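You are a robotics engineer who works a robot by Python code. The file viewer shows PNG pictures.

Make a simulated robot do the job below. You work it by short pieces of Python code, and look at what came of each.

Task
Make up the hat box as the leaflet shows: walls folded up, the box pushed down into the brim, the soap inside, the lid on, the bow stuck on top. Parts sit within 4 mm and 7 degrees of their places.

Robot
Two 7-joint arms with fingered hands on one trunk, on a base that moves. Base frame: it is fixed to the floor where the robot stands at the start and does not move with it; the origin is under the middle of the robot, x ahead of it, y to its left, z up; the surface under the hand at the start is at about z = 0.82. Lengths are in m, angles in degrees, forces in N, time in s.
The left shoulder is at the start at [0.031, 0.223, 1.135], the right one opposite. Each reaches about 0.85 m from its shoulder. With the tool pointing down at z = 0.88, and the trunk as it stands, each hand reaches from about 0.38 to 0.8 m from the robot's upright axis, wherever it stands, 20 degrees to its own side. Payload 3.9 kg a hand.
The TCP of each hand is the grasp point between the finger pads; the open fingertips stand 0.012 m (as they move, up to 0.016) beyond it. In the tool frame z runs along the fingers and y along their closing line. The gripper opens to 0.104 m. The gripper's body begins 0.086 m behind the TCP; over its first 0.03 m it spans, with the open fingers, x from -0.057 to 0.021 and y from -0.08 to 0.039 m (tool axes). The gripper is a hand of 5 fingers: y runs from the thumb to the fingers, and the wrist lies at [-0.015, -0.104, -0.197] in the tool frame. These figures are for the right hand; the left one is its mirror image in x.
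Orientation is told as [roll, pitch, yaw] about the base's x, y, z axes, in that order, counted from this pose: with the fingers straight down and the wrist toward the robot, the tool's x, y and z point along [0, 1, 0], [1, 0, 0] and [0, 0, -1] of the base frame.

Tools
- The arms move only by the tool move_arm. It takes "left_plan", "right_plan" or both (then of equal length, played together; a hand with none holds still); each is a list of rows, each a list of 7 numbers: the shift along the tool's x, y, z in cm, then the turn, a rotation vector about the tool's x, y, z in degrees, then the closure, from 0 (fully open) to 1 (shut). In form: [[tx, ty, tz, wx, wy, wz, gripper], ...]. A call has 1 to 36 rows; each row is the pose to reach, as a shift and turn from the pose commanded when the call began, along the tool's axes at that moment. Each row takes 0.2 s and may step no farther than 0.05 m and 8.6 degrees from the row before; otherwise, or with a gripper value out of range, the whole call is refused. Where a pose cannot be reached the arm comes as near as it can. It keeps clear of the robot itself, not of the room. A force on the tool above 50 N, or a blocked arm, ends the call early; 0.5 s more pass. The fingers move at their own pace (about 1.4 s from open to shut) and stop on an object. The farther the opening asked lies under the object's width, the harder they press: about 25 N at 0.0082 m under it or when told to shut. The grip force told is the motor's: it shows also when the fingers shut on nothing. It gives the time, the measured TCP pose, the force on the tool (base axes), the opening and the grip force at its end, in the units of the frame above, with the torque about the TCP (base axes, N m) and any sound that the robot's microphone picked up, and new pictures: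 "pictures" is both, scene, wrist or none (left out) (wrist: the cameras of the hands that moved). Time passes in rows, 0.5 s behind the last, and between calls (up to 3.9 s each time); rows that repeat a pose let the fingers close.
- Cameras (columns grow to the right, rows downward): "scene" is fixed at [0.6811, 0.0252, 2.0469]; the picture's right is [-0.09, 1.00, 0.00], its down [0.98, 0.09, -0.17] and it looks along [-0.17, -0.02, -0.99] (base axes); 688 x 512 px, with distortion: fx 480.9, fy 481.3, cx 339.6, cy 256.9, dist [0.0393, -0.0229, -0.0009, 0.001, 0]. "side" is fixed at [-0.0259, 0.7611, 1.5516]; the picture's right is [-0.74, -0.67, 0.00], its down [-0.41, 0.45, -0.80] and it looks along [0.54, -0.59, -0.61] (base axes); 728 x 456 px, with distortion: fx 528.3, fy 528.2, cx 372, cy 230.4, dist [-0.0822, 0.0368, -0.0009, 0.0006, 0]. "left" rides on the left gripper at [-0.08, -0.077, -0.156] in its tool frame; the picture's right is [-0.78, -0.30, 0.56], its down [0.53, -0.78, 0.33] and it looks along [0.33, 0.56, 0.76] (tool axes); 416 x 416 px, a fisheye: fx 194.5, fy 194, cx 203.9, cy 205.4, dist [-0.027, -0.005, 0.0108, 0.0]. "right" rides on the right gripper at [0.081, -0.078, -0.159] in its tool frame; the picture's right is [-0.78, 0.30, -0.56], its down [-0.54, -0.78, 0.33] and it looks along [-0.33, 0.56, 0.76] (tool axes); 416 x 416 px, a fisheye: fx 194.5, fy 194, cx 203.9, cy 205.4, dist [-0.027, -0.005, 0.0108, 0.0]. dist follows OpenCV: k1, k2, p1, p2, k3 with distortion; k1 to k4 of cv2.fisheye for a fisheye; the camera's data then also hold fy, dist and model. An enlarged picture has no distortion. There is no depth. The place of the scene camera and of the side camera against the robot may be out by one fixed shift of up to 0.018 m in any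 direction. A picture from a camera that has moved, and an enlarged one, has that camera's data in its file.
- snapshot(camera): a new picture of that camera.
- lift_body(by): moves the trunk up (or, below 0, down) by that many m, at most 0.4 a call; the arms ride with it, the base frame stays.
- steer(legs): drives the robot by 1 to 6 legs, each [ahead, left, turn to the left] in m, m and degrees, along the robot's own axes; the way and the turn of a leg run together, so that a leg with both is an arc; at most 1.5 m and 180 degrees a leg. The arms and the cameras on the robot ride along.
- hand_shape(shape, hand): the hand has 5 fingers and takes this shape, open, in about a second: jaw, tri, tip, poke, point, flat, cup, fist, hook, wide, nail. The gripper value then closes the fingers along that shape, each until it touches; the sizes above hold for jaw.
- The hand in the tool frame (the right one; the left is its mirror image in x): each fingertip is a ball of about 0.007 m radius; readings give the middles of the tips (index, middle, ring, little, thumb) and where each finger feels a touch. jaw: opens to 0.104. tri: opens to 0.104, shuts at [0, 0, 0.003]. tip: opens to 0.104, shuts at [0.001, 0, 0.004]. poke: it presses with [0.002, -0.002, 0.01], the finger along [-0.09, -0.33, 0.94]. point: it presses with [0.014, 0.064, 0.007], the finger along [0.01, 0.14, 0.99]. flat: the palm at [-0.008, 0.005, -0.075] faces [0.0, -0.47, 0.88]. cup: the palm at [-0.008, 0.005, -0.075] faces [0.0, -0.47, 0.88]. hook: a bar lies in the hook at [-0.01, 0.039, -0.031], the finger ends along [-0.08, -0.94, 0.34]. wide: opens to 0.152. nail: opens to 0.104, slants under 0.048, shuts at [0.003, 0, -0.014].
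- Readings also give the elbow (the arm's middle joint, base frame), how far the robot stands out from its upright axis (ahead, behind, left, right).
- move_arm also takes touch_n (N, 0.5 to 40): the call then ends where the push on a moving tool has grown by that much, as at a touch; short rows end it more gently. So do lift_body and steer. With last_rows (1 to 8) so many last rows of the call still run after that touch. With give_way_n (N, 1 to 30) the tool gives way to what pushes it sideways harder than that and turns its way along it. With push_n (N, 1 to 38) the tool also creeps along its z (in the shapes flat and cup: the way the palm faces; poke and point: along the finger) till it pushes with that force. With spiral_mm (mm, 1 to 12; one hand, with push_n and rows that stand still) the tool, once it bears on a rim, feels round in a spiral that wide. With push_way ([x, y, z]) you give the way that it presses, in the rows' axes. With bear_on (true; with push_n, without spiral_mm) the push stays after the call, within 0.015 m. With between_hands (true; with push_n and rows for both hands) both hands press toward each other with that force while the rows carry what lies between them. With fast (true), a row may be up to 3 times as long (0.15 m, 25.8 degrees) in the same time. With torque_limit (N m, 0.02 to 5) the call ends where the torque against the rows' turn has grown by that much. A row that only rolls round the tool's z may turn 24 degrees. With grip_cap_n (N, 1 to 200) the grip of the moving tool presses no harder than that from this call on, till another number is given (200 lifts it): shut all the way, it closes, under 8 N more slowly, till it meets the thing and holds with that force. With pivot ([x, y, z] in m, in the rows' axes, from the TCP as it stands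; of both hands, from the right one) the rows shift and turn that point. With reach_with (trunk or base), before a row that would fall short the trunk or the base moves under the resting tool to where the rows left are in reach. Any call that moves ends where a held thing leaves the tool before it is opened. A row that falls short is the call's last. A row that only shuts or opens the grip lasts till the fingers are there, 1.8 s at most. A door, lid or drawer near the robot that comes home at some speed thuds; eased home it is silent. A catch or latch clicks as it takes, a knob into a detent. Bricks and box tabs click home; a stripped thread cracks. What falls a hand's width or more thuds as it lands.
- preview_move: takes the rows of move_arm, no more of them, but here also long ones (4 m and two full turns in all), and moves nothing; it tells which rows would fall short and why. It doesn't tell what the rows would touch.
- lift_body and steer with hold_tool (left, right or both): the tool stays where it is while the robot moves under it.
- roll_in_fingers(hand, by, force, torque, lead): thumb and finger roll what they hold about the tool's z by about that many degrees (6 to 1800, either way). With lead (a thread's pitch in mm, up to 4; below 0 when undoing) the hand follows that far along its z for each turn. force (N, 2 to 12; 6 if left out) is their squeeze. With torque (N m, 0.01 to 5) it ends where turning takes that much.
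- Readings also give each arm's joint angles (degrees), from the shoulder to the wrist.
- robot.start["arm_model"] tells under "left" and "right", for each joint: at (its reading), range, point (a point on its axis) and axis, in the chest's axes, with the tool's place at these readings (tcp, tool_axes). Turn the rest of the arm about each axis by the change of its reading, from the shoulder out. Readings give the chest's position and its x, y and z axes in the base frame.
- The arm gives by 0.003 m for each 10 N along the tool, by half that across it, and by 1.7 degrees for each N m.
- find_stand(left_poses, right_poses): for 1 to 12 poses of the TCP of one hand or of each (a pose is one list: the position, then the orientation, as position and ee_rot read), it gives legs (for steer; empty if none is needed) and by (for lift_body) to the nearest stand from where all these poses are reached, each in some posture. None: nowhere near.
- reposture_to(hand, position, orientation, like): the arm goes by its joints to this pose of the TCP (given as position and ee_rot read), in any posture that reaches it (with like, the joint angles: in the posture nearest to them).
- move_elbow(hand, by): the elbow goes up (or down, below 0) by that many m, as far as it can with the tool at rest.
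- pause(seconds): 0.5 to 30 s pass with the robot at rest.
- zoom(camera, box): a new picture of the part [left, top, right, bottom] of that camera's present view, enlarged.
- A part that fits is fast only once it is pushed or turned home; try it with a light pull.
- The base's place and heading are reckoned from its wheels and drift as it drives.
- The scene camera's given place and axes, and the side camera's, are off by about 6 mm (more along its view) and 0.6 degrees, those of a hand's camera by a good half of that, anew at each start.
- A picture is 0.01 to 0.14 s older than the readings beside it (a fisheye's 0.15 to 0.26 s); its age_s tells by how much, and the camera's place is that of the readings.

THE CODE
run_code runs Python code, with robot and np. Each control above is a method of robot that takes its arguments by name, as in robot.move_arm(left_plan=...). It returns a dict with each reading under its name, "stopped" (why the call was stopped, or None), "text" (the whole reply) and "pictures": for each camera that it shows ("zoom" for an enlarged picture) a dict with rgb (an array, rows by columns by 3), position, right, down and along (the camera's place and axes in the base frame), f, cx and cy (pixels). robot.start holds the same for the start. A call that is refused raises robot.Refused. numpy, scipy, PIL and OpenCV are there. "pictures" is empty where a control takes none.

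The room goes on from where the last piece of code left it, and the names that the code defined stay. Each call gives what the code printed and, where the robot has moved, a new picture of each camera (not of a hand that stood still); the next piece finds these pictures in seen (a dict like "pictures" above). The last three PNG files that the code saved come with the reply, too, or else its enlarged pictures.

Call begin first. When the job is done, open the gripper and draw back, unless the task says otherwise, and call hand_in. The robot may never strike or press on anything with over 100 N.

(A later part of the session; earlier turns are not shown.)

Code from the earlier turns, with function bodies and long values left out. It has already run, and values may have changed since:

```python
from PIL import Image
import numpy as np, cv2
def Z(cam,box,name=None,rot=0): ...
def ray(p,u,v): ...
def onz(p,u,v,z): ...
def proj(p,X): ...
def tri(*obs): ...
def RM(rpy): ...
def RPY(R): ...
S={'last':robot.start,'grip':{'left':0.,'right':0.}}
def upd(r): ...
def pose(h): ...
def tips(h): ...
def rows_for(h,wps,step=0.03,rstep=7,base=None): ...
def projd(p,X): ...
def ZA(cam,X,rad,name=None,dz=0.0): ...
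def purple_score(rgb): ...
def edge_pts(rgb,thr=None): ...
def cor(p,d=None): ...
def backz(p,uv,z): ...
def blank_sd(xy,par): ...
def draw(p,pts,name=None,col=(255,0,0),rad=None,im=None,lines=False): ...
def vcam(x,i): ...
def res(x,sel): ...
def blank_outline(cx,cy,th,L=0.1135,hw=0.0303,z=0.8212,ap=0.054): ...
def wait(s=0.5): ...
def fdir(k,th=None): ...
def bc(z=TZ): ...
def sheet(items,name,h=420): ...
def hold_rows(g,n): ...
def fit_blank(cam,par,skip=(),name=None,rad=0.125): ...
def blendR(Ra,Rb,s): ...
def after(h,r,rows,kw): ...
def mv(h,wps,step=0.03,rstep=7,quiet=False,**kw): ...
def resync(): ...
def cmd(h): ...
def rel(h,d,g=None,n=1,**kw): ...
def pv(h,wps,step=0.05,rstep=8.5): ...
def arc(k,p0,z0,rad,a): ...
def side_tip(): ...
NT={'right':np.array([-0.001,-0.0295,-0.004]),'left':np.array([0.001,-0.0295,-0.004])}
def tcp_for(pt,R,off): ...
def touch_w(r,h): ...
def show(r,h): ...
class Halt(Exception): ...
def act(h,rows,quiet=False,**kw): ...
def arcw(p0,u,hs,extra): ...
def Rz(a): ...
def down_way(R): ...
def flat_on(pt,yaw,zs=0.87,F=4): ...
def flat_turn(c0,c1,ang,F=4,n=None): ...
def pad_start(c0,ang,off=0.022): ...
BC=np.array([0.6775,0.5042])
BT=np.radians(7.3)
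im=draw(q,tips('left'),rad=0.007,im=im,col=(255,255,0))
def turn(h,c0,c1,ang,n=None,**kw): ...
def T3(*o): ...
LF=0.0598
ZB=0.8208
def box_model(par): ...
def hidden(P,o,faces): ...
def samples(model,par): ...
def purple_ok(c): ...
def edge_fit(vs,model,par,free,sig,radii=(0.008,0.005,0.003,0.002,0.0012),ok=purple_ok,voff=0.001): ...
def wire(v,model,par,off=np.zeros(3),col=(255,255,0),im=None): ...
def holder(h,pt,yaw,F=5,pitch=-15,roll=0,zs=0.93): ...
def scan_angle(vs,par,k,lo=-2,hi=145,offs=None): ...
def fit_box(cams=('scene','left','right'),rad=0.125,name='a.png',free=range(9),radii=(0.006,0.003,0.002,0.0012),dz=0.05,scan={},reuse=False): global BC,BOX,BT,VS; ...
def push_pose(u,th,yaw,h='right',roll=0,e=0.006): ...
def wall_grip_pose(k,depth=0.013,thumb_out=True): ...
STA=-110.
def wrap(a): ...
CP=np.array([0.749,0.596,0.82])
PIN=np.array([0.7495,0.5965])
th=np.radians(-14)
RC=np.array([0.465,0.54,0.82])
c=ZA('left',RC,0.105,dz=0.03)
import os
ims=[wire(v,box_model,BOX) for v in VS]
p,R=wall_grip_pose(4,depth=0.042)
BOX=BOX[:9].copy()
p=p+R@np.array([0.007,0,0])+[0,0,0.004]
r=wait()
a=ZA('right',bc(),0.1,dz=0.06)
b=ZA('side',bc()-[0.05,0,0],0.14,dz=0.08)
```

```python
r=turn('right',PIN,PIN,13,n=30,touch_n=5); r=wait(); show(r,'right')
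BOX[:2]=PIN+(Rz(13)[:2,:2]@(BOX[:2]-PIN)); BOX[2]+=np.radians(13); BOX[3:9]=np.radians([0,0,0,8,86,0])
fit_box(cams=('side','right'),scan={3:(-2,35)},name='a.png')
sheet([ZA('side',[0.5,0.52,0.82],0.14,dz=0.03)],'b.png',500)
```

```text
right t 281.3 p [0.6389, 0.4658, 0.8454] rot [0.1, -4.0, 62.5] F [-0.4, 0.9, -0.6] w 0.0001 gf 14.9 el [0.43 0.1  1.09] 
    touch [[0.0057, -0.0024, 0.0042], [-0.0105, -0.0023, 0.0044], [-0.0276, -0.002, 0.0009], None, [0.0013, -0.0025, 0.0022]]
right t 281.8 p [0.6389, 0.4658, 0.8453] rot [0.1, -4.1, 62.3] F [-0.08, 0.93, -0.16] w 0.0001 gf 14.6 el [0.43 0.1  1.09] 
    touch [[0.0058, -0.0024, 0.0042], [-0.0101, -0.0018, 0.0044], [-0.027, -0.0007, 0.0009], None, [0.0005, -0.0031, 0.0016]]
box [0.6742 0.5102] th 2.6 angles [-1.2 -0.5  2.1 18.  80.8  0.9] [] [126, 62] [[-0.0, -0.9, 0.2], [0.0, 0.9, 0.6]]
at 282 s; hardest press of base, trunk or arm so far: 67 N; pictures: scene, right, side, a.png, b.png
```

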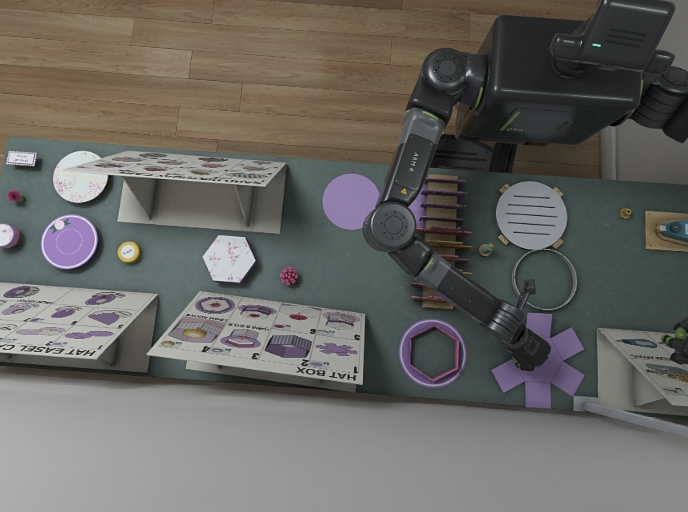

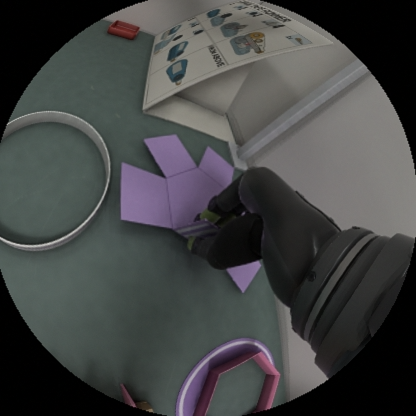

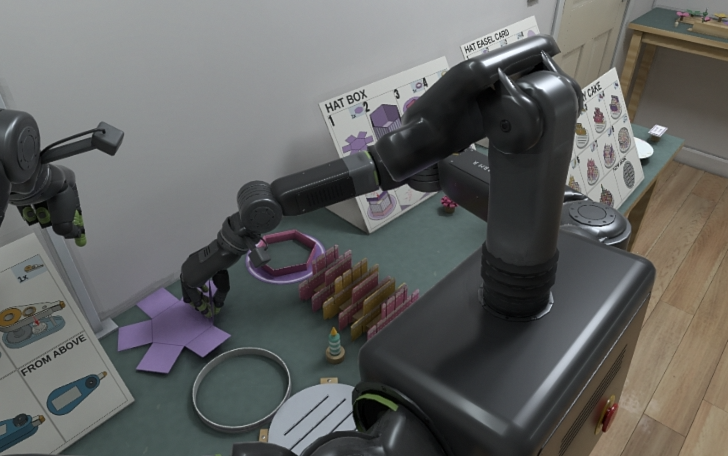

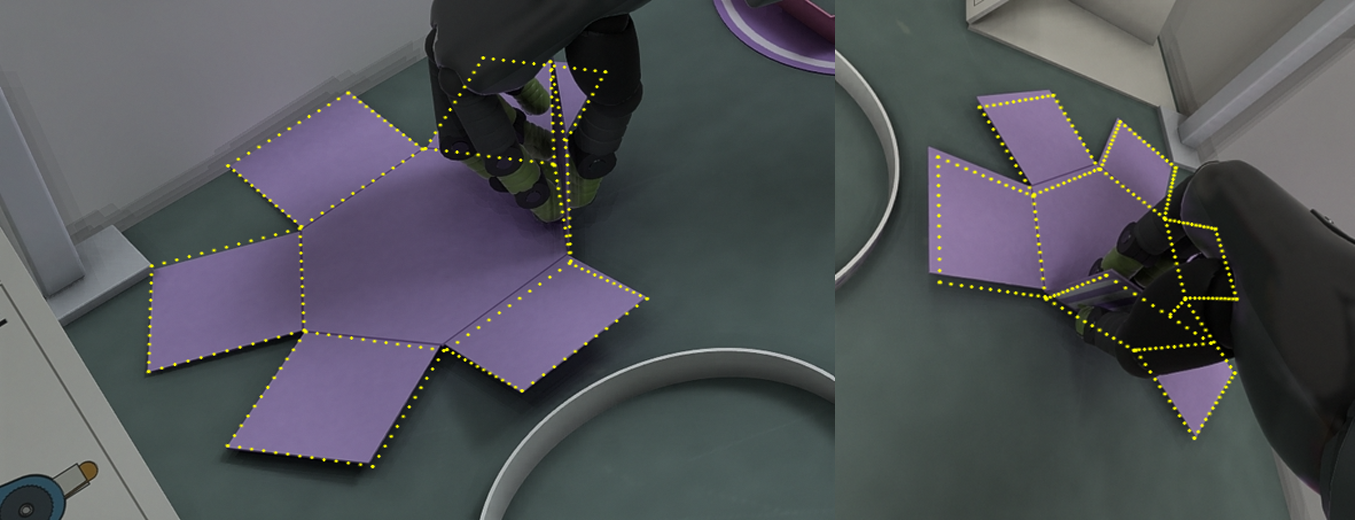

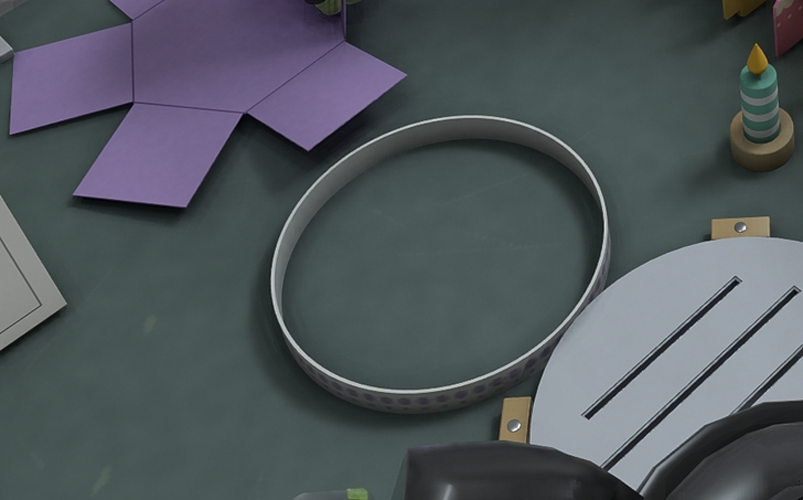

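```python
r=rel('right',[0,0,-0.004],n=4,touch_n=3)
dp=np.array([-0.55,-0.835,0])
r=rel('right',dp*0.008,n=12,touch_n=8); r=wait(); show(r,'right')
a=ZA('side',CP,0.04,dz=0.01); b=ZA('side',bc(),0.12,dz=0.05)
sheet([a,b],'a.png',480)
```

```text
right t 282.9 p [0.6401, 0.4632, 0.8418] rot [0.1, -4.1, 62.3] F [0.6, 0.5, 0.5] w 0.0001 gf 14.9 el [0.43 0.1  1.09] 
    touch [[0.0059, -0.0014, 0.004], [-0.0105, -0.002, 0.0044], [-0.0265, -0.0022, 0.0018], None, [0.0006, -0.0027, 0.0018]]
right t 286.0 p [0.6362, 0.4571, 0.8419] rot [0.1, -4.0, 62.3] F [-0.7, -0.6, -0.3] w 0.0001 gf 14.8 el [0.43 0.1  1.09] 
    touch [[0.0062, 0.0011, 0.0044], [-0.0102, -0.0021, 0.0026], [-0.0257, -0.0052, -0.002], None, [-0.0002, -0.0011, 0.0031]]
right t 286.5 p [0.6362, 0.4572, 0.842] rot [0.1, -4.0, 62.3] F [-0.34, 0.01, -0.09] w 0.0001 gf 15.2 el [0.43 0.09 1.09] 
    touch [[0.0056, 0.0, 0.0043], [-0.0104, -0.0028, 0.0016], [-0.0264, -0.0034, -0.0019], None, [-0.0001, -0.0021, 0.0027]]
at 287 s; hardest press of base, trunk or arm so far: 67 N; pictures: scene, right, side, a.png
```

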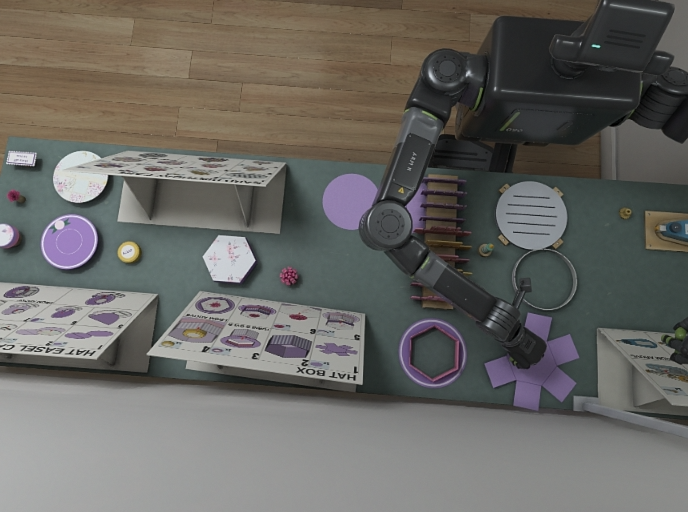

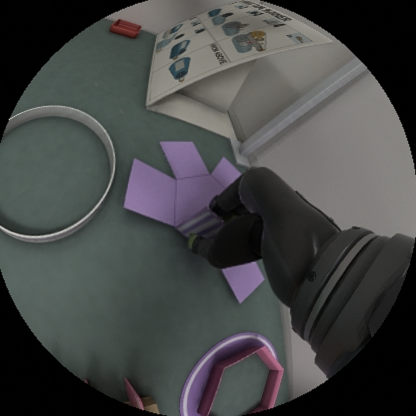

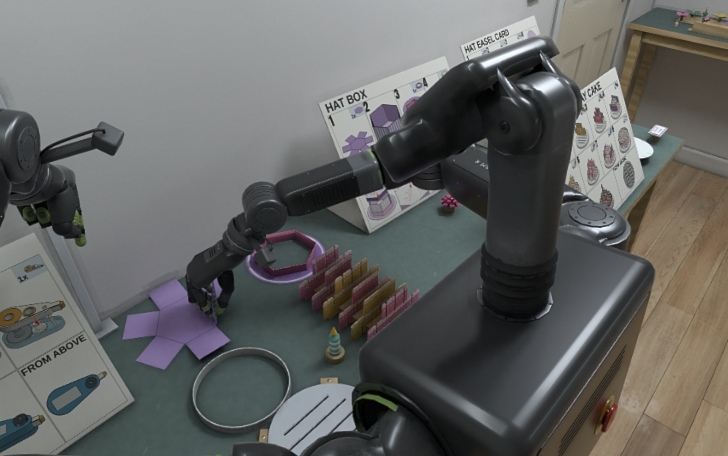

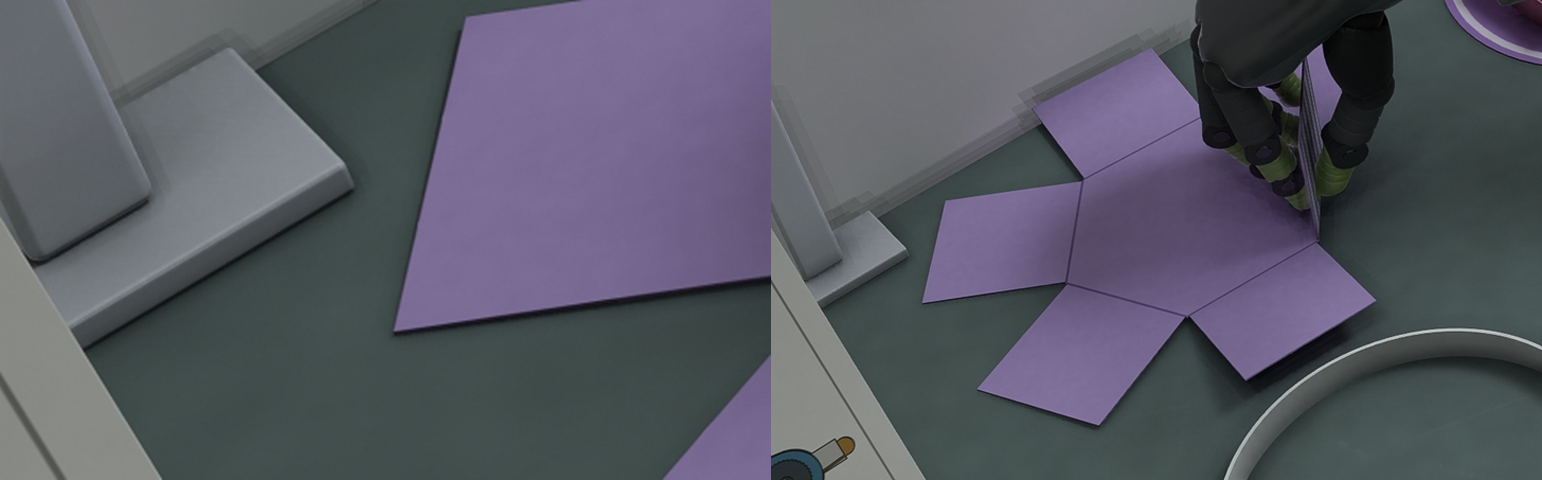

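```python
BOX=np.r_[0.674,0.493,np.radians(-7),np.radians([0,0,0,14,86,0])]
fit_box(cams=('scene','side','right'),radii=(0.012,0.006,0.003,0.0015),scan={3:(-2,35)},name='a.png')
```

```text
box [0.6748 0.4973] th -6.5 angles [ 3.4 -0.4 -0.7 12.3 75.2  5.2] [] [165, 139, 86] [[-0.1, 0.6, 0.0], [0.4, -0.4, 0.8], [-0.3, -0.2, 0.5]]
at 287 s; hardest press of base, trunk or arm so far: 67 N; pictures: none, as the robot has not moved
```

```python
def sheet(items,name,h=420):
    ims=[]
    for im in items:
        if isinstance(im,dict): im=im['rgb']
        ims.append(cv2.resize(im,(int(im.shape[1]*h/im.shape[0]),h),interpolation=cv2.INTER_CUBIC))
    im=np.hstack(ims)
    if im.shape[1]>1800:
        if len(ims)>=3:
            n=(len(ims)+1)//2; A=np.hstack(ims[:n]); B=np.hstack(ims[n:]); w=max(A.shape[1],B.shape[1])
            im=np.vstack([np.pad(x,((0,0),(0,w-x.shape[1]),(0,0))) for x in (A,B)])
        if im.shape[1]>1800: im=cv2.resize(im,(1800,int(im.shape[0]*1800/im.shape[1])),interpolation=cv2.INTER_AREA)
    Image.fromarray(im).save(name)
sheet([wire(v,box_model,BOX) for v in VS],'a.png',520)
```

```text
at 287 s; hardest press of base, trunk or arm so far: 67 N; pictures: a.png
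```

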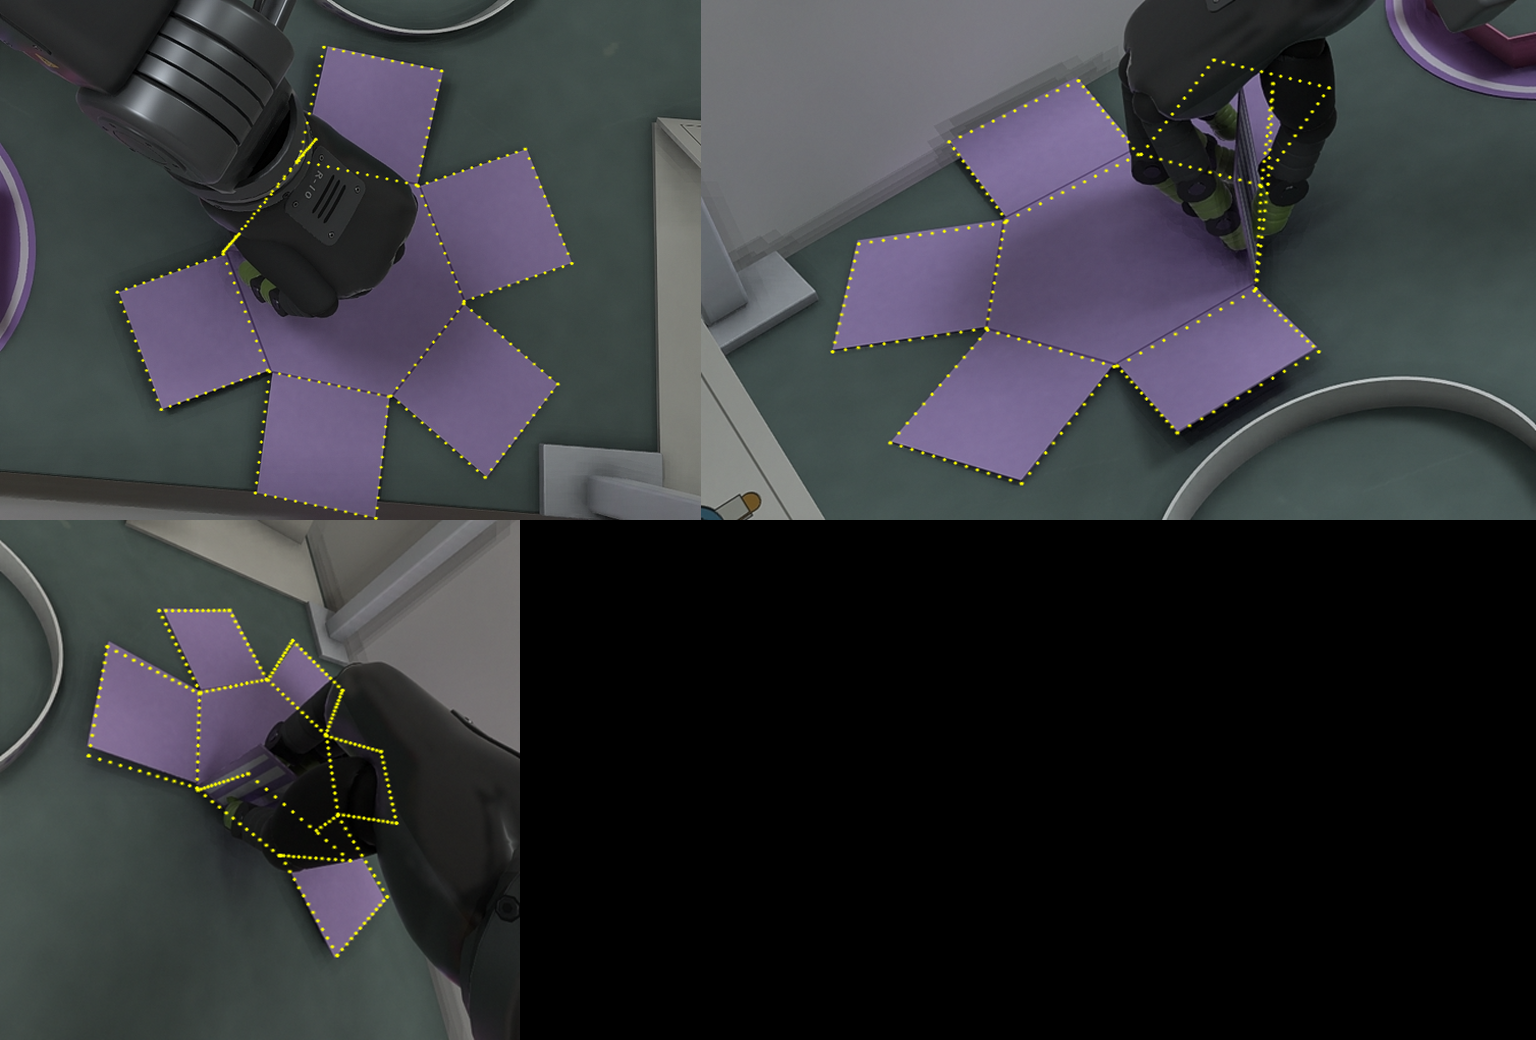

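```python
CT=np.array([0.670,0.492]); ang=wrap(STA-np.degrees(BT+5*np.pi/3)); print(ang)
r=rel('right',np.r_[CT-BC,0],n=3)
r=turn('right',CT,CT,ang,n=24,touch_n=4); wait()
r=rel('right',[0,0,-0.002],n=2,quiet=True)
r=mv('right',[(None,None,0.9,1)],quiet=True); r=mv('right',[(None,None,0.65,1)],quiet=True); r=rel('right',[0,0,0.08],n=8)
r=mv('right',[(cmd('right')+[0,0,0.04],None,None),([0.63,0.32,1.0],[0,-5,60],None)]); wait()
BOX[:2]=CT; BOX[2]+=np.radians(ang); BOX[3:9]=np.radians([0,0,0,12,86,0])
fit_box(cams=('scene','side','right','left'),radii=(0.012,0.006,0.003,0.0015),scan={3:(-2,35),4:(60,110)},name='a.png')
```

```text
-43.50152820085958
right t 287.5 p [0.6308, 0.4551, 0.8402] rot [0.0, -4.0, 62.3] F [0.6, 0.5, 0.3] w 0.0001 gf 15.4 el [0.43 0.08 1.09] 
    touch [[0.0058, -0.001, 0.004], [-0.0113, -0.0021, 0.0032], [-0.0258, -0.0031, -0.0028], None, [-0.0002, -0.0019, 0.003]]
right t 293.1 p [0.6153, 0.4917, 0.8415] rot [0.1, -4.5, 18.8] F [0.2, 0.1, -0.1] w 0.0001 gf 14.6 el [0.44 0.15 1.09] 
    touch [[0.0059, -0.0016, 0.0036], [-0.0123, -0.0007, 0.002], None, None, [0.0, -0.0021, 0.0025]]
right t 298.7 p [0.613, 0.4915, 0.9199] rot [0.1, -4.4, 18.8] F [-0.1, 0.7, 0.5] w 0.0356 gf 0.1 el [0.44 0.14 1.13] 
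right t 300.9 p [0.6328, 0.3197, 1.0004] rot [-0.1, -5.3, 60.2] F [-0.5, -1.3, -0.3] w 0.0356 gf 0.1 el [ 0.38 -0.01  1.13] 
box [0.6687 0.5023] th -40.5 angles [ 1.5  1.9  1.4 11.3 84.7  0.4] [] [192, 203, 206, 203] [[-0.6, 0.4, 0.0], [-0.2, 0.3, -0.2], [0.4, 0.5, 0.2], [0.4, -1.2, 0.1]]
at 301 s; hardest press of base, trunk or arm so far: 67 N; pictures: scene, right, side, a.png
```

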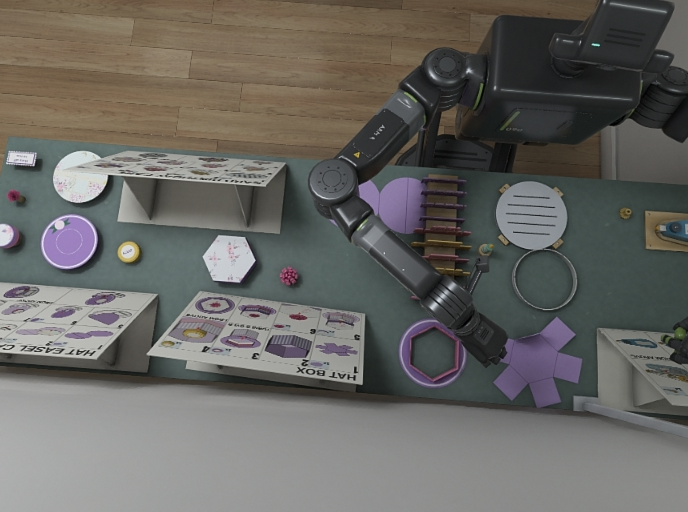

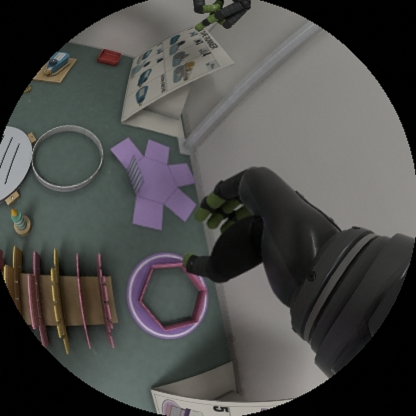

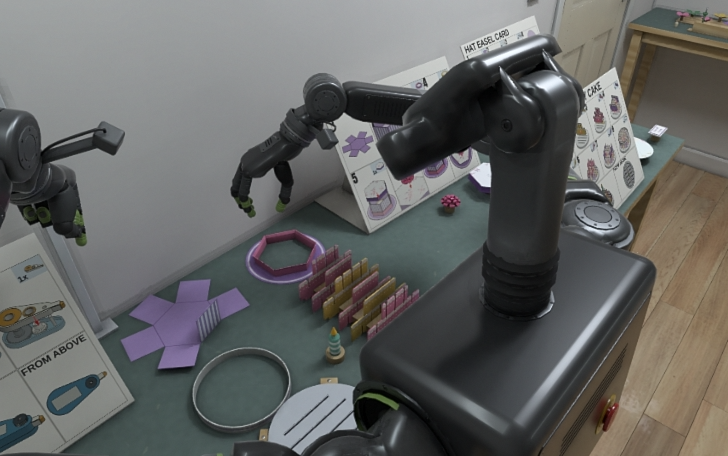

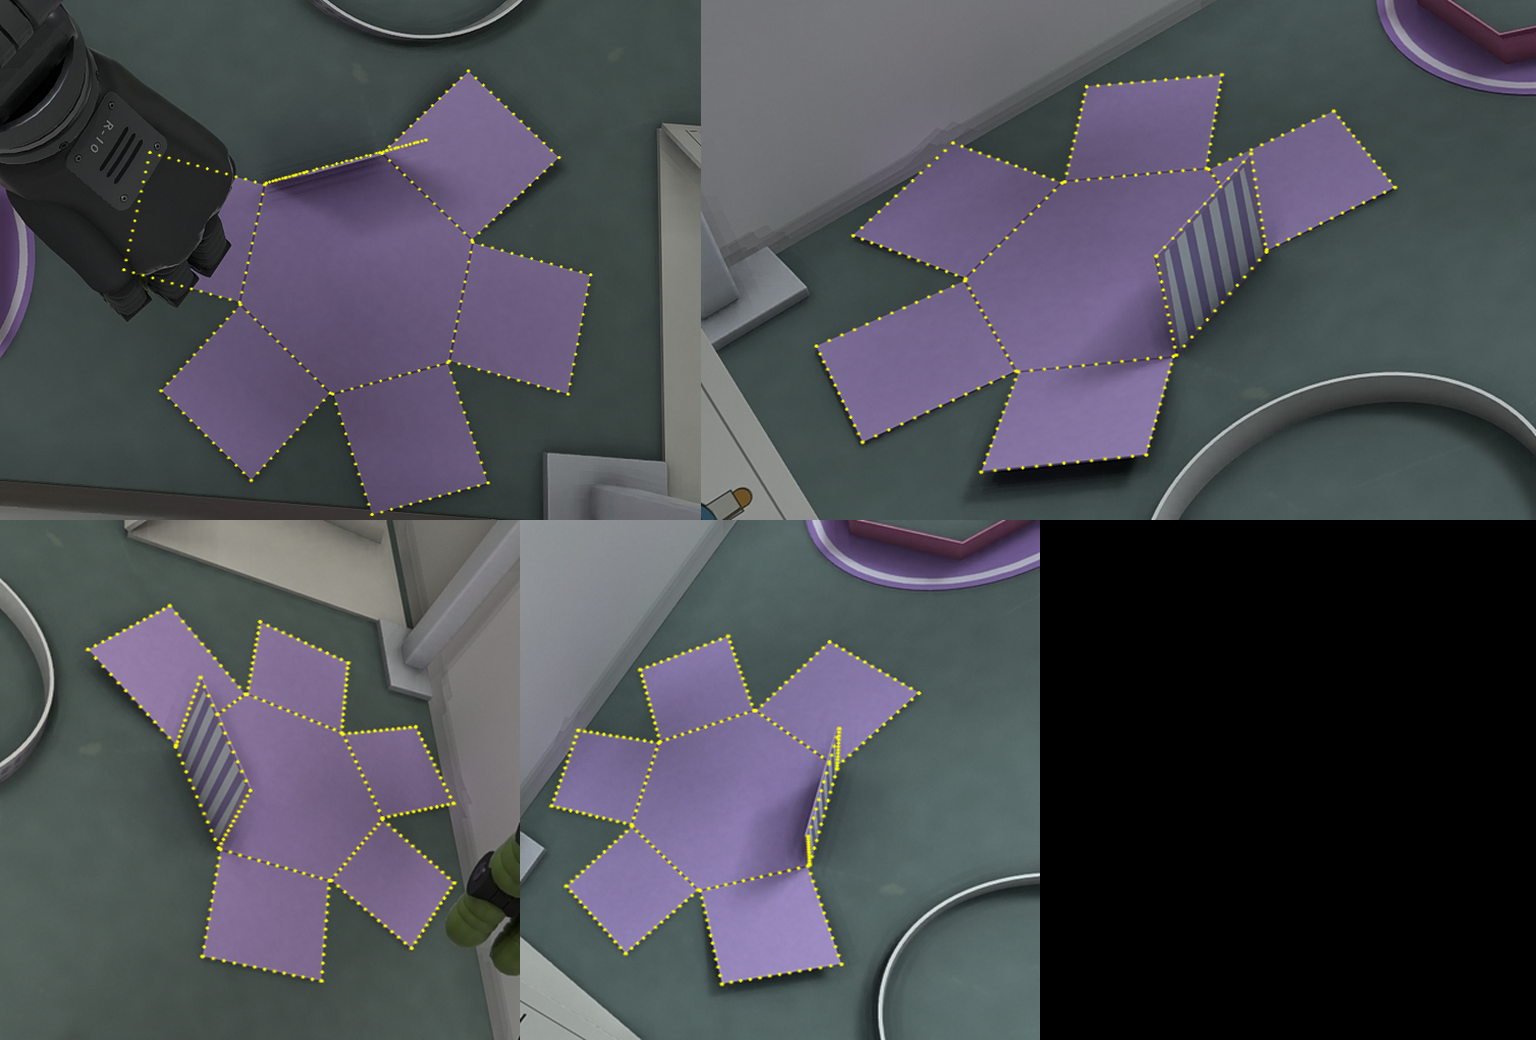

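```python
def shape(h,s):
    r=upd(robot.hand_shape(shape=s,hand=h)); S['grip'][h]=0; return r
def adir(u): return np.degrees(np.arctan2(u[1],u[0]))
def stage1(k,top=42,comp=2.5):
    u=fdir(k); yaw=adir(-u); Rn=RM([0,-6,yaw]); pe=bc()+u*0.120
    mv('right',[(tcp_for(pe+[0,0,0.10],Rn,NT['right']),Rn,0.52)],quiet=True,grip_cap_n=15)
    mv('right',[(tcp_for(pe+[0,0,0.010],Rn,NT['right']),Rn,None)],step=0.015,quiet=True)
    r=mv('right',[(tcp_for(pe-[0,0,0.006],Rn,NT['right']),Rn,None)],step=0.002,touch_n=2,quiet=True); 
    if not r.get('right_touch'): r=rel('right',[0,0,-0.004],n=4,touch_n=2,quiet=True)
    print('down',touch_w(r,'right'),r['right_fingertips'][4])
    r=rel('right',[0,0,-0.0005],n=3,quiet=True)
    r=rel('right',-u*0.012,n=12,touch_n=comp,quiet=True); r=wait(); show(r,'right'); tw=touch_w(r,'right')
    if not tw or tw[4] is None: raise Halt('no touch')
    rad=(tw[4]-bc())@u; Fr=np.array(r['right_mean force'])@u; print('radial',rad,'push',Fr)
    if Fr<0.8 or rad<0.108: raise Halt('not on the edge')
    p0=cmd('right'); hs=np.arange(1,11)*0.001
    r=mv('right',arcw(p0,u,hs,np.linspace(0.0003,0.001,10)))
    hs=LF*np.sin(np.radians(np.arange(12,top+0.1,2.5)))
    r=mv('right',arcw(p0,u,hs,np.full(len(hs),0.001))); r=wait(1.5)
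    im=ZA('left',pe-u*0.04,0.06,dz=0.05)
    r=mv('right',[(cmd('right')+u*0.012+[0,0,0.012],None,None,4),(cmd('right')+u*0.03+[0,0,0.06],None,None,2)],quiet=True); wait()
    return im
k=5; u=fdir(k)
shape('right','nail')
mv('left',[([0.63,0.58,1.02],[0,-10,-15],None)])
holder('left',bc()-u*0.03,adir(u)+85,zs=0.96)
im=stage1(k)
fit_box(cams=('side','left'),free=[0,1,2,3+k],scan={k:(0,45)},name='a.png'); sheet([im],'b.png',500)
```

```text
left t 304.1 p [0.6297, 0.5789, 1.0184] rot [0.0, -10.1, -15.1] F [0.8, -0.5, -0.3] w 0.0 gf 0.0 el [0.33 0.88 1.16] 
left t 310.8 p [0.6705, 0.535, 0.8298] rot [0.0, -15.0, -15.4] F [0.34, 0.09, 3.69] w 0.0 gf 0.1 el [0.37 0.84 1.06] 
    touch [[-0.0046, 0.0025, 0.0094], None, None, None, None]
down [None, None, None, None, array([0.6489, 0.386 , 0.8197])] [0.0015, -0.0329, -0.0131]
right t 319.4 p [0.6509, 0.4129, 0.8179] rot [-0.2, -6.0, 79.9] F [-0.05, 0.51, 1.94] w 0.0501 gf 0.1 el [0.42 0.09 1.03] 
    touch [None, None, None, None, [-0.003, -0.0275, -0.0048]]
radial 0.11895068328817504 push -0.49244813183237623
Traceback (most recent call last):
  File "code67", line 27, in <module>
    im=stage1(k)
  File "code67", line 15, in stage1
    if Fr<0.8 or rad<0.108: raise Halt('not on the edge')
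                            ^^^^^^^^^^^^^^^^^^^^^^^^^^^^^
Halt: not on the edge
at 319 s; hardest press of base, trunk or arm so far: 67 N; pictures: scene, right, left, side
```

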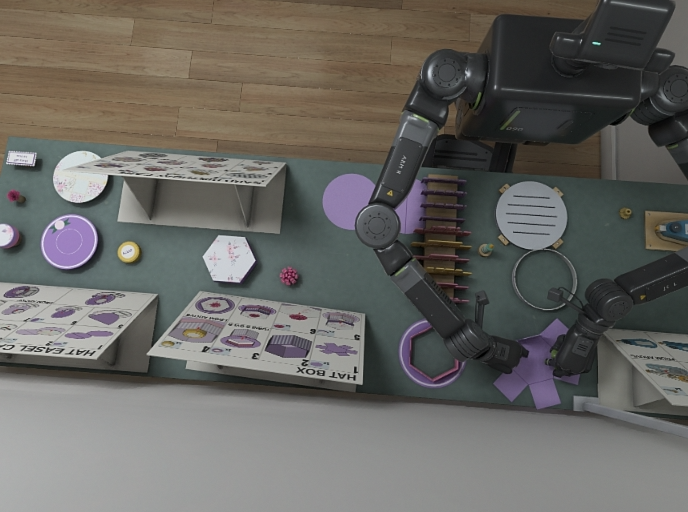

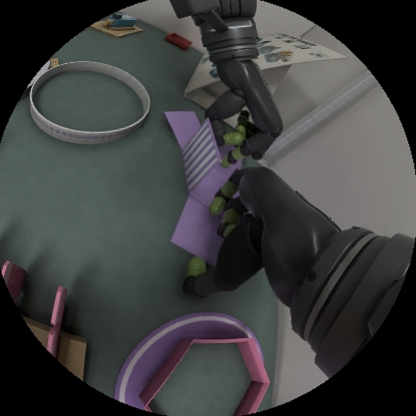

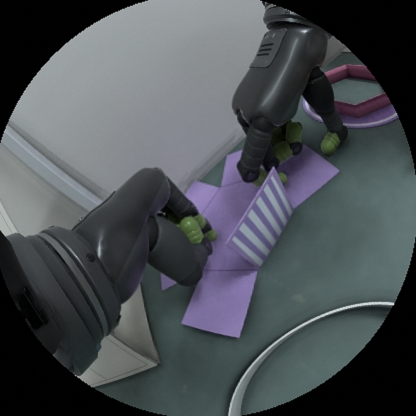

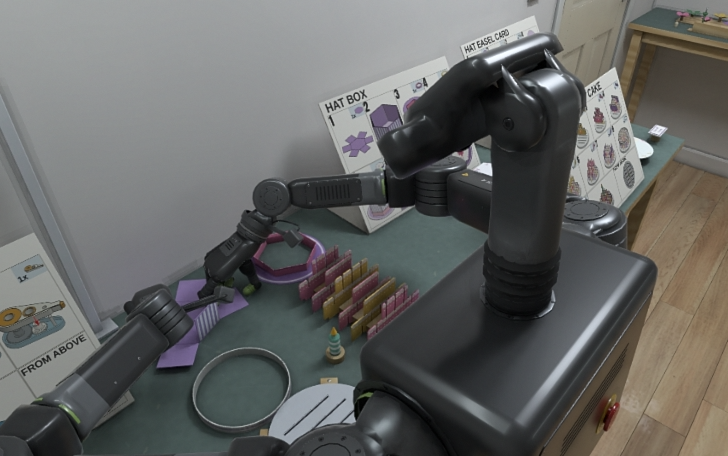

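```python
def s1_down(k):
    u=fdir(k); yaw=adir(-u); Rn=RM([0,-6,yaw]); pe=bc()+u*0.120
    mv('right',[(tcp_for(pe+[0,0,0.10],Rn,NT['right']),Rn,0.52)],quiet=True,grip_cap_n=15)
    mv('right',[(tcp_for(pe+[0,0,0.010],Rn,NT['right']),Rn,None)],step=0.015,quiet=True)
    for i in range(3):
        r=mv('right',[(tcp_for(pe-[0,0,0.006],Rn,NT['right']),Rn,None)],step=0.002,touch_n=2,quiet=True)
        if r.get('right_touch'): break
    print('down',touch_w(r,'right'),r['right_fingertips'][4])
    r=rel('right',[0,0,-0.0005],n=3,quiet=True)
def s1_edge(k,want=1.6):
    u=fdir(k)
    for i in range(10):
        r=wait(); p,R=pose('right'); rad=(p+R@np.array([0,-0.028,-0.005])-bc())@u; Fr=np.array(r['right_mean force'])@u
        print('radial %.4f push %.2f Fz %.2f'%(rad,Fr,r['right_mean force'][2]),r.get('right_touch'))
        if Fr>=want and rad<0.117: return
        if rad<0.1085: raise Halt('not on the edge')
        r=rel('right',-u*max(0.001,min(0.004,rad-0.1145)),n=3,quiet=True)
    raise Halt('no edge')
def s1_lift(k,top=42):
    u=fdir(k); p0=cmd('right'); hs=np.arange(1,11)*0.001
    r=mv('right',arcw(p0,u,hs,np.linspace(0.0003,0.001,10)))
    hs=LF*np.sin(np.radians(np.arange(12,top+0.1,2.5)))
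    r=mv('right',arcw(p0,u,hs,np.full(len(hs),0.001))); r=wait(1.5)
    im=ZA('side',bc()+u*0.07,0.07,dz=0.05)
    r=mv('right',[(cmd('right')+u*0.012+[0,0,0.012],None,None,4),(cmd('right')+u*0.03+[0,0,0.06],None,None,2)],quiet=True); wait()
    return im
s1_edge(k); im=s1_lift(k)
fit_box(cams=('side','left'),free=[0,1,2,3+k],scan={k:(0,45)},name='a.png'); sheet([im],'b.png',500)
```

```text
radial 0.1194 push -0.07 Fz 2.58 [None, None, None, None, [-0.003, -0.0276, -0.0055]]
radial 0.1142 push 1.26 Fz 2.78 [None, None, None, None, [-0.0034, -0.0278, -0.0045]]
radial 0.1130 push 0.67 Fz 2.16 [None, None, None, None, [-0.003, -0.0281, -0.0053]]
radial 0.1122 push 1.64 Fz 2.44 [None, None, None, None, [-0.0023, -0.0277, -0.0057]]
right t 327.1 p [0.6529, 0.4231, 0.8269] rot [-0.1, -6.0, 79.4] F [-0.3, -2.9, 1.0] w 0.0503 gf 0.1 el [0.42 0.09 1.03] 
    touch [None, None, None, None, [0.0021, -0.0294, -0.0054]]
right t 330.1 p [0.6569, 0.4356, 0.8579] rot [-0.1, -6.0, 79.4] F [0.3, 0.1, -0.1] w 0.05 gf 0.1 el [0.43 0.1  1.05] 
box [0.6748 0.5024] th -40.6 angles [ 1.5  1.9  1.4 11.3 84.7 19.2] [] [111, 138] [[-0.1, 0.2, -0.3], [0.1, -0.2, -1.5]]
at 334 s; hardest press of base, trunk or arm so far: 67 N; pictures: scene, right, side, a.png, b.png
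```

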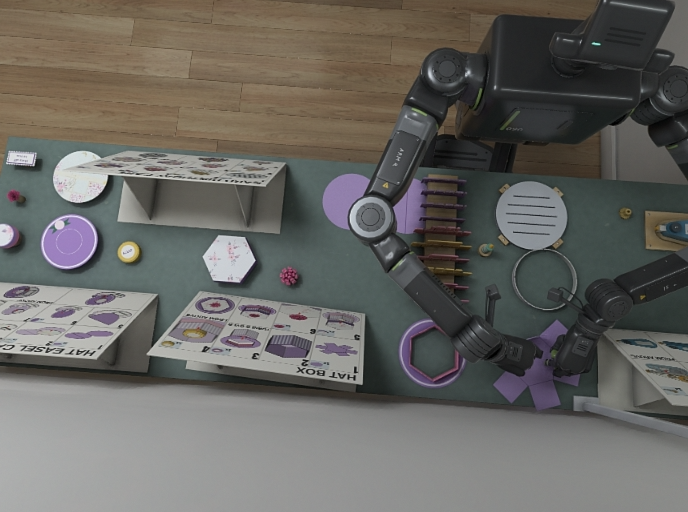

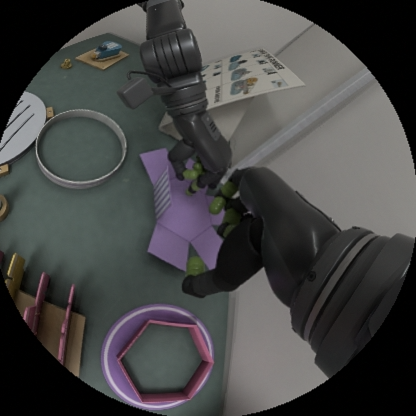

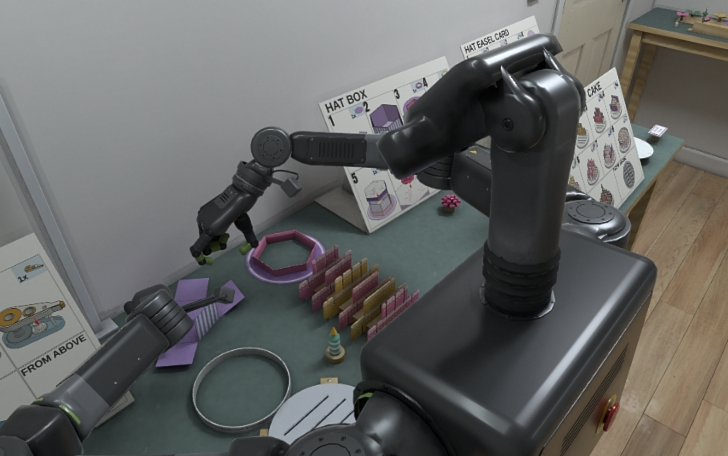

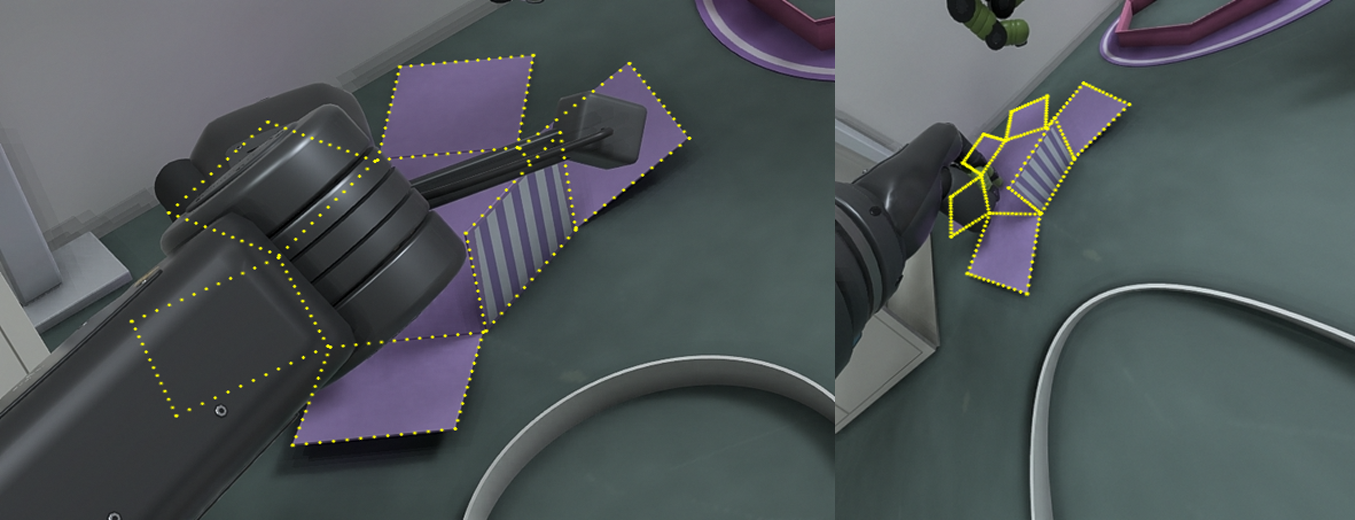

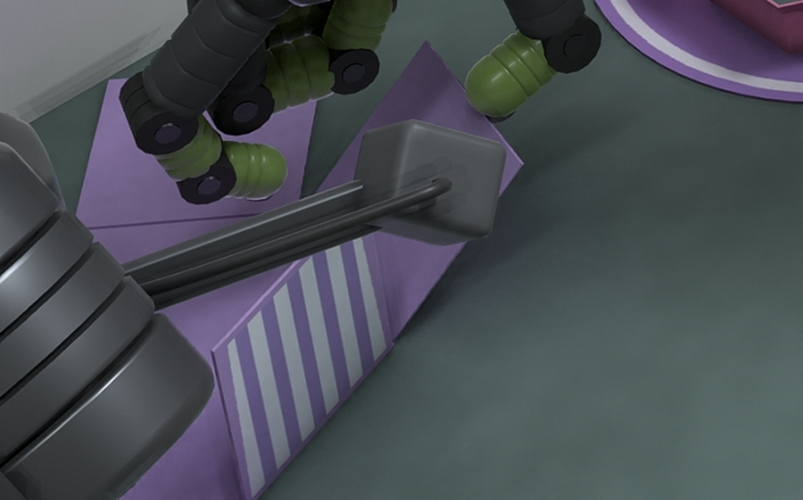

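```python
def s2_ready(k,yaw=None):
    u=fdir(k); yaw=min(88,adir(-u)+12) if yaw is None else yaw
    p,R=push_pose(u,np.degrees(BOX[3+k]),yaw)
    mv('right',[(p+u*0.008+[0,0,0.085],R,None)],quiet=True)
    if S['last']['right_shape']!='poke': shape('right','poke')
    if S['last']['right_elbow'][2]<1.075: r=upd(robot.move_elbow(hand='right',by=0.04)); print('elbow',r['right_elbow'])
    mv('right',[(p+u*0.008+[0,0,0.03],R,None,3)],quiet=True)
    r=mv('right',[(p+u*0.008,R,None,5)],touch_n=3)
    if r['stopped']: 
        r=wait()
        if np.linalg.norm(r['right_mean force'])>1.2: raise Halt('touched on the way down')
        mv('right',[(p+u*0.008,R,None,3)])
    return yaw
def s2_push(k,yaw,a0,a1,hold=2.0,cams=('side','left')):
    u=fdir(k)
    if a0<90: mv('right',[(*push_pose(u,th,yaw),None) for th in np.arange(a0,90.1,3)],quiet=True); a0=90
    r=mv('right',[(*push_pose(u,th,yaw),None) for th in np.linspace(a0,a1,max(2,int((a1-a0)/2.5)))],touch_n=3.5); wait(hold)
    BOX[3+k]=np.radians(a1-6); fit_box(cams=cams,free=[0,1,2,3+k],rad=0.09,name='a.png',scan={k:(100,135)})
    mv('right',[(*push_pose(u,th,yaw),None) for th in np.linspace(a1-4,62,9)],quiet=True); wait(1)
    BOX[3+k]=np.radians(86); fit_box(cams=cams,free=[0,1,2,3+k],rad=0.09,name='b.png',scan={k:(60,105)})
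yaw=s2_ready(k); s2_push(k,yaw,19,121)
```

```text
elbow [0.4105, 0.0451, 1.0863]
right t 340.0 p [0.6521, 0.3747, 0.838] rot [0.3, -17.1, 87.8] F [-0.2, 0.0, -0.5] w 0.0 gf 0.1 el [0.41 0.06 1.04] 
right t 348.0 p [0.6697, 0.46, 0.8634] rot [0.0, -30.0, 88.0] F [-0.4, -0.1, 0.0] w 0.0 gf 0.0 el [0.42 0.11 1.02] 
box [0.6742 0.5031] th -40.1 angles [  1.5   1.9   1.4  11.3  84.7 117.3] [] [86, 124] [[0.0, 0.1, 0.0], [-0.0, -0.1, -1.8]]
box [0.6755 0.503 ] th -40.0 angles [ 1.5  1.9  1.4 11.3 84.7 83.8] [] [105, 138] [[-0.0, 0.1, -0.1], [0.0, -0.1, -2.0]]
at 354 s; hardest press of base, trunk or arm so far: 67 N; pictures: scene, right, side, a.png, b.png
```

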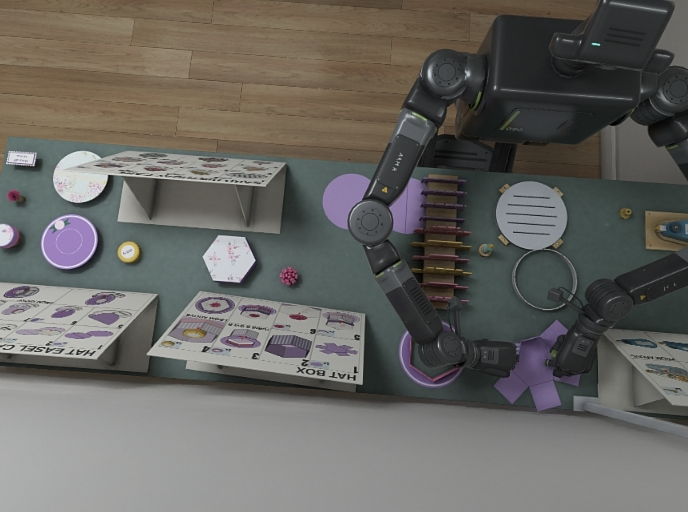

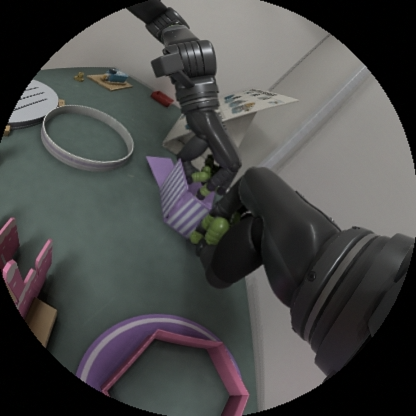

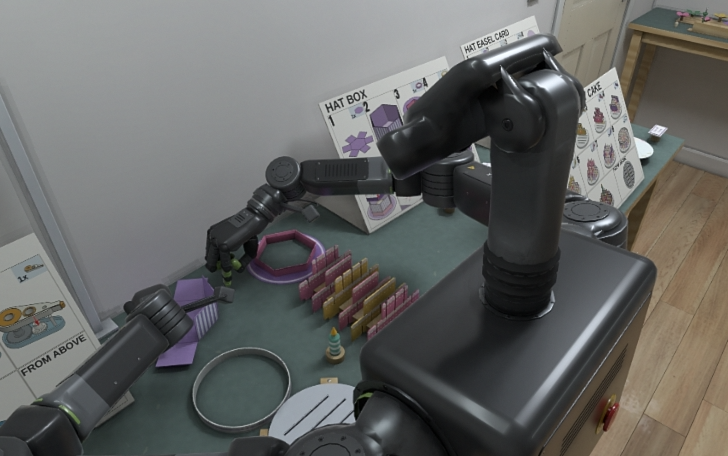

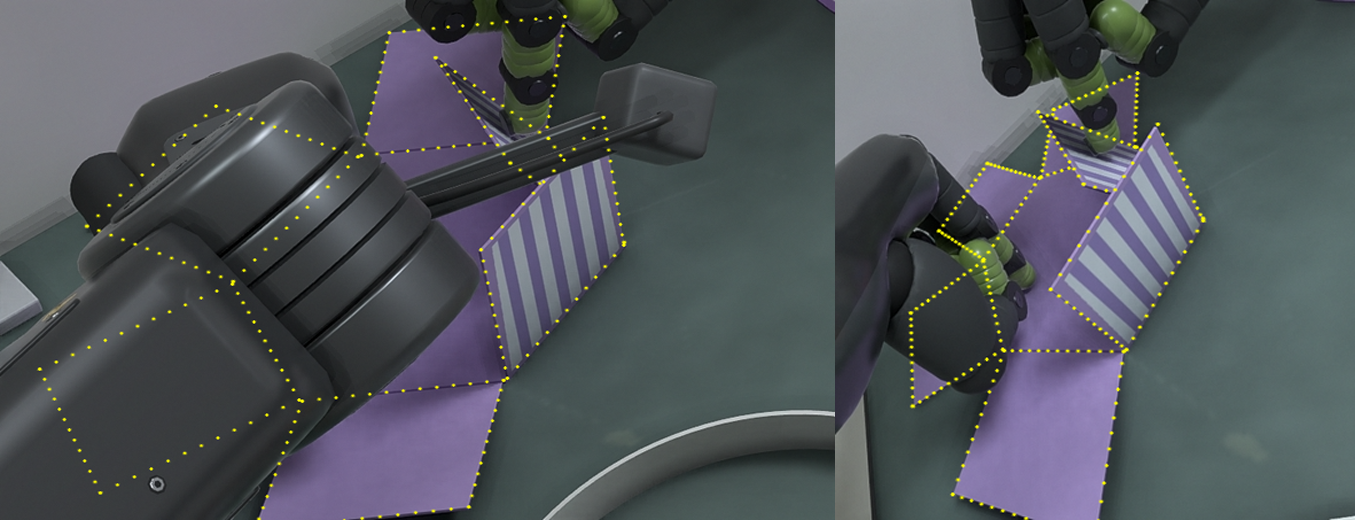

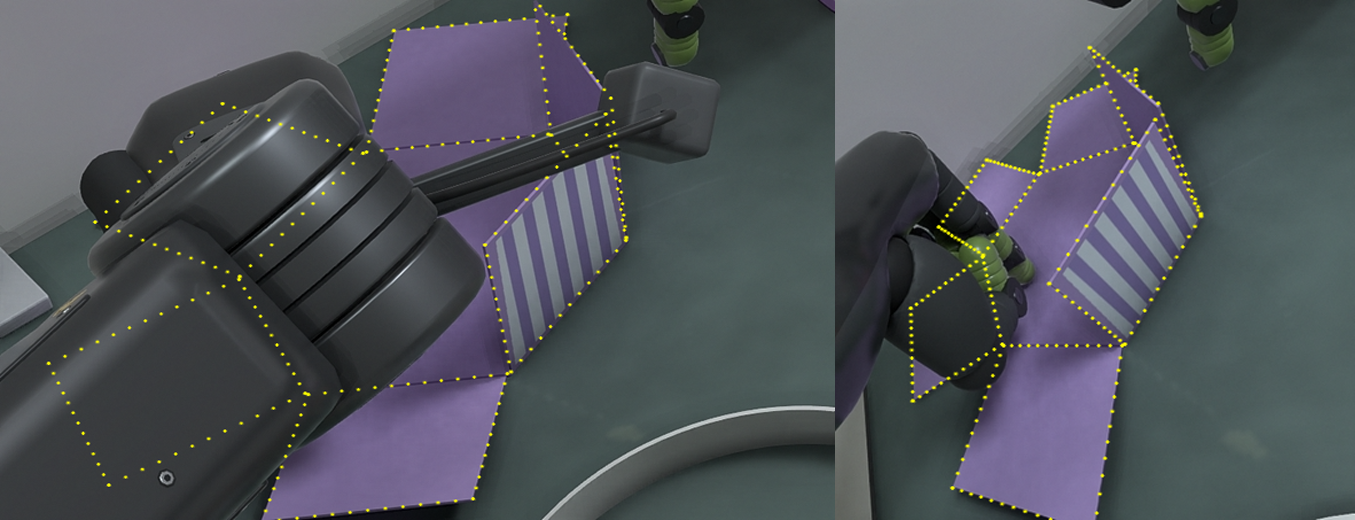

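```python
s2_push(k,yaw,66,126); show(S['last'],'left'); print(S['last']['left_fingertips'])
```

```text
right t 359.4 p [0.6732, 0.466, 0.8618] rot [0.2, -29.9, 87.9] F [0.3, -0.2, -0.8] w 0.0 gf 0.0 el [0.42 0.12 1.02] 
box [0.6746 0.5031] th -40.2 angles [  1.5   1.9   1.4  11.3  84.7 124.3] [] [83, 117] [[0.0, 0.2, -0.0], [-0.0, -0.2, -1.7]]
box [0.6749 0.503 ] th -40.1 angles [ 1.5  1.9  1.4 11.3 84.7 93.4] [] [101, 138] [[-0.0, 0.2, -0.1], [0.0, -0.2, -1.9]]
left t 364.9 p [0.6701, 0.5358, 0.8291] rot [0.0, -15.1, -15.5] F [-0.22, 0.23, 4.84] w 0.0 gf 0.0 el [0.37 0.84 1.06] 
    touch [[-0.0041, 0.0061, 0.011], None, None, None, None]
[[-0.0025, 0.0034, 0.0037], [0.0087, -0.0042, -0.0462], [0.0249, -0.0068, -0.0561], [0.0364, -0.0086, -0.0618], [-0.006, -0.0025, -0.0412]]
at 365 s; hardest press of base, trunk or arm so far: 67 N; pictures: scene, side, a.png, b.png
```

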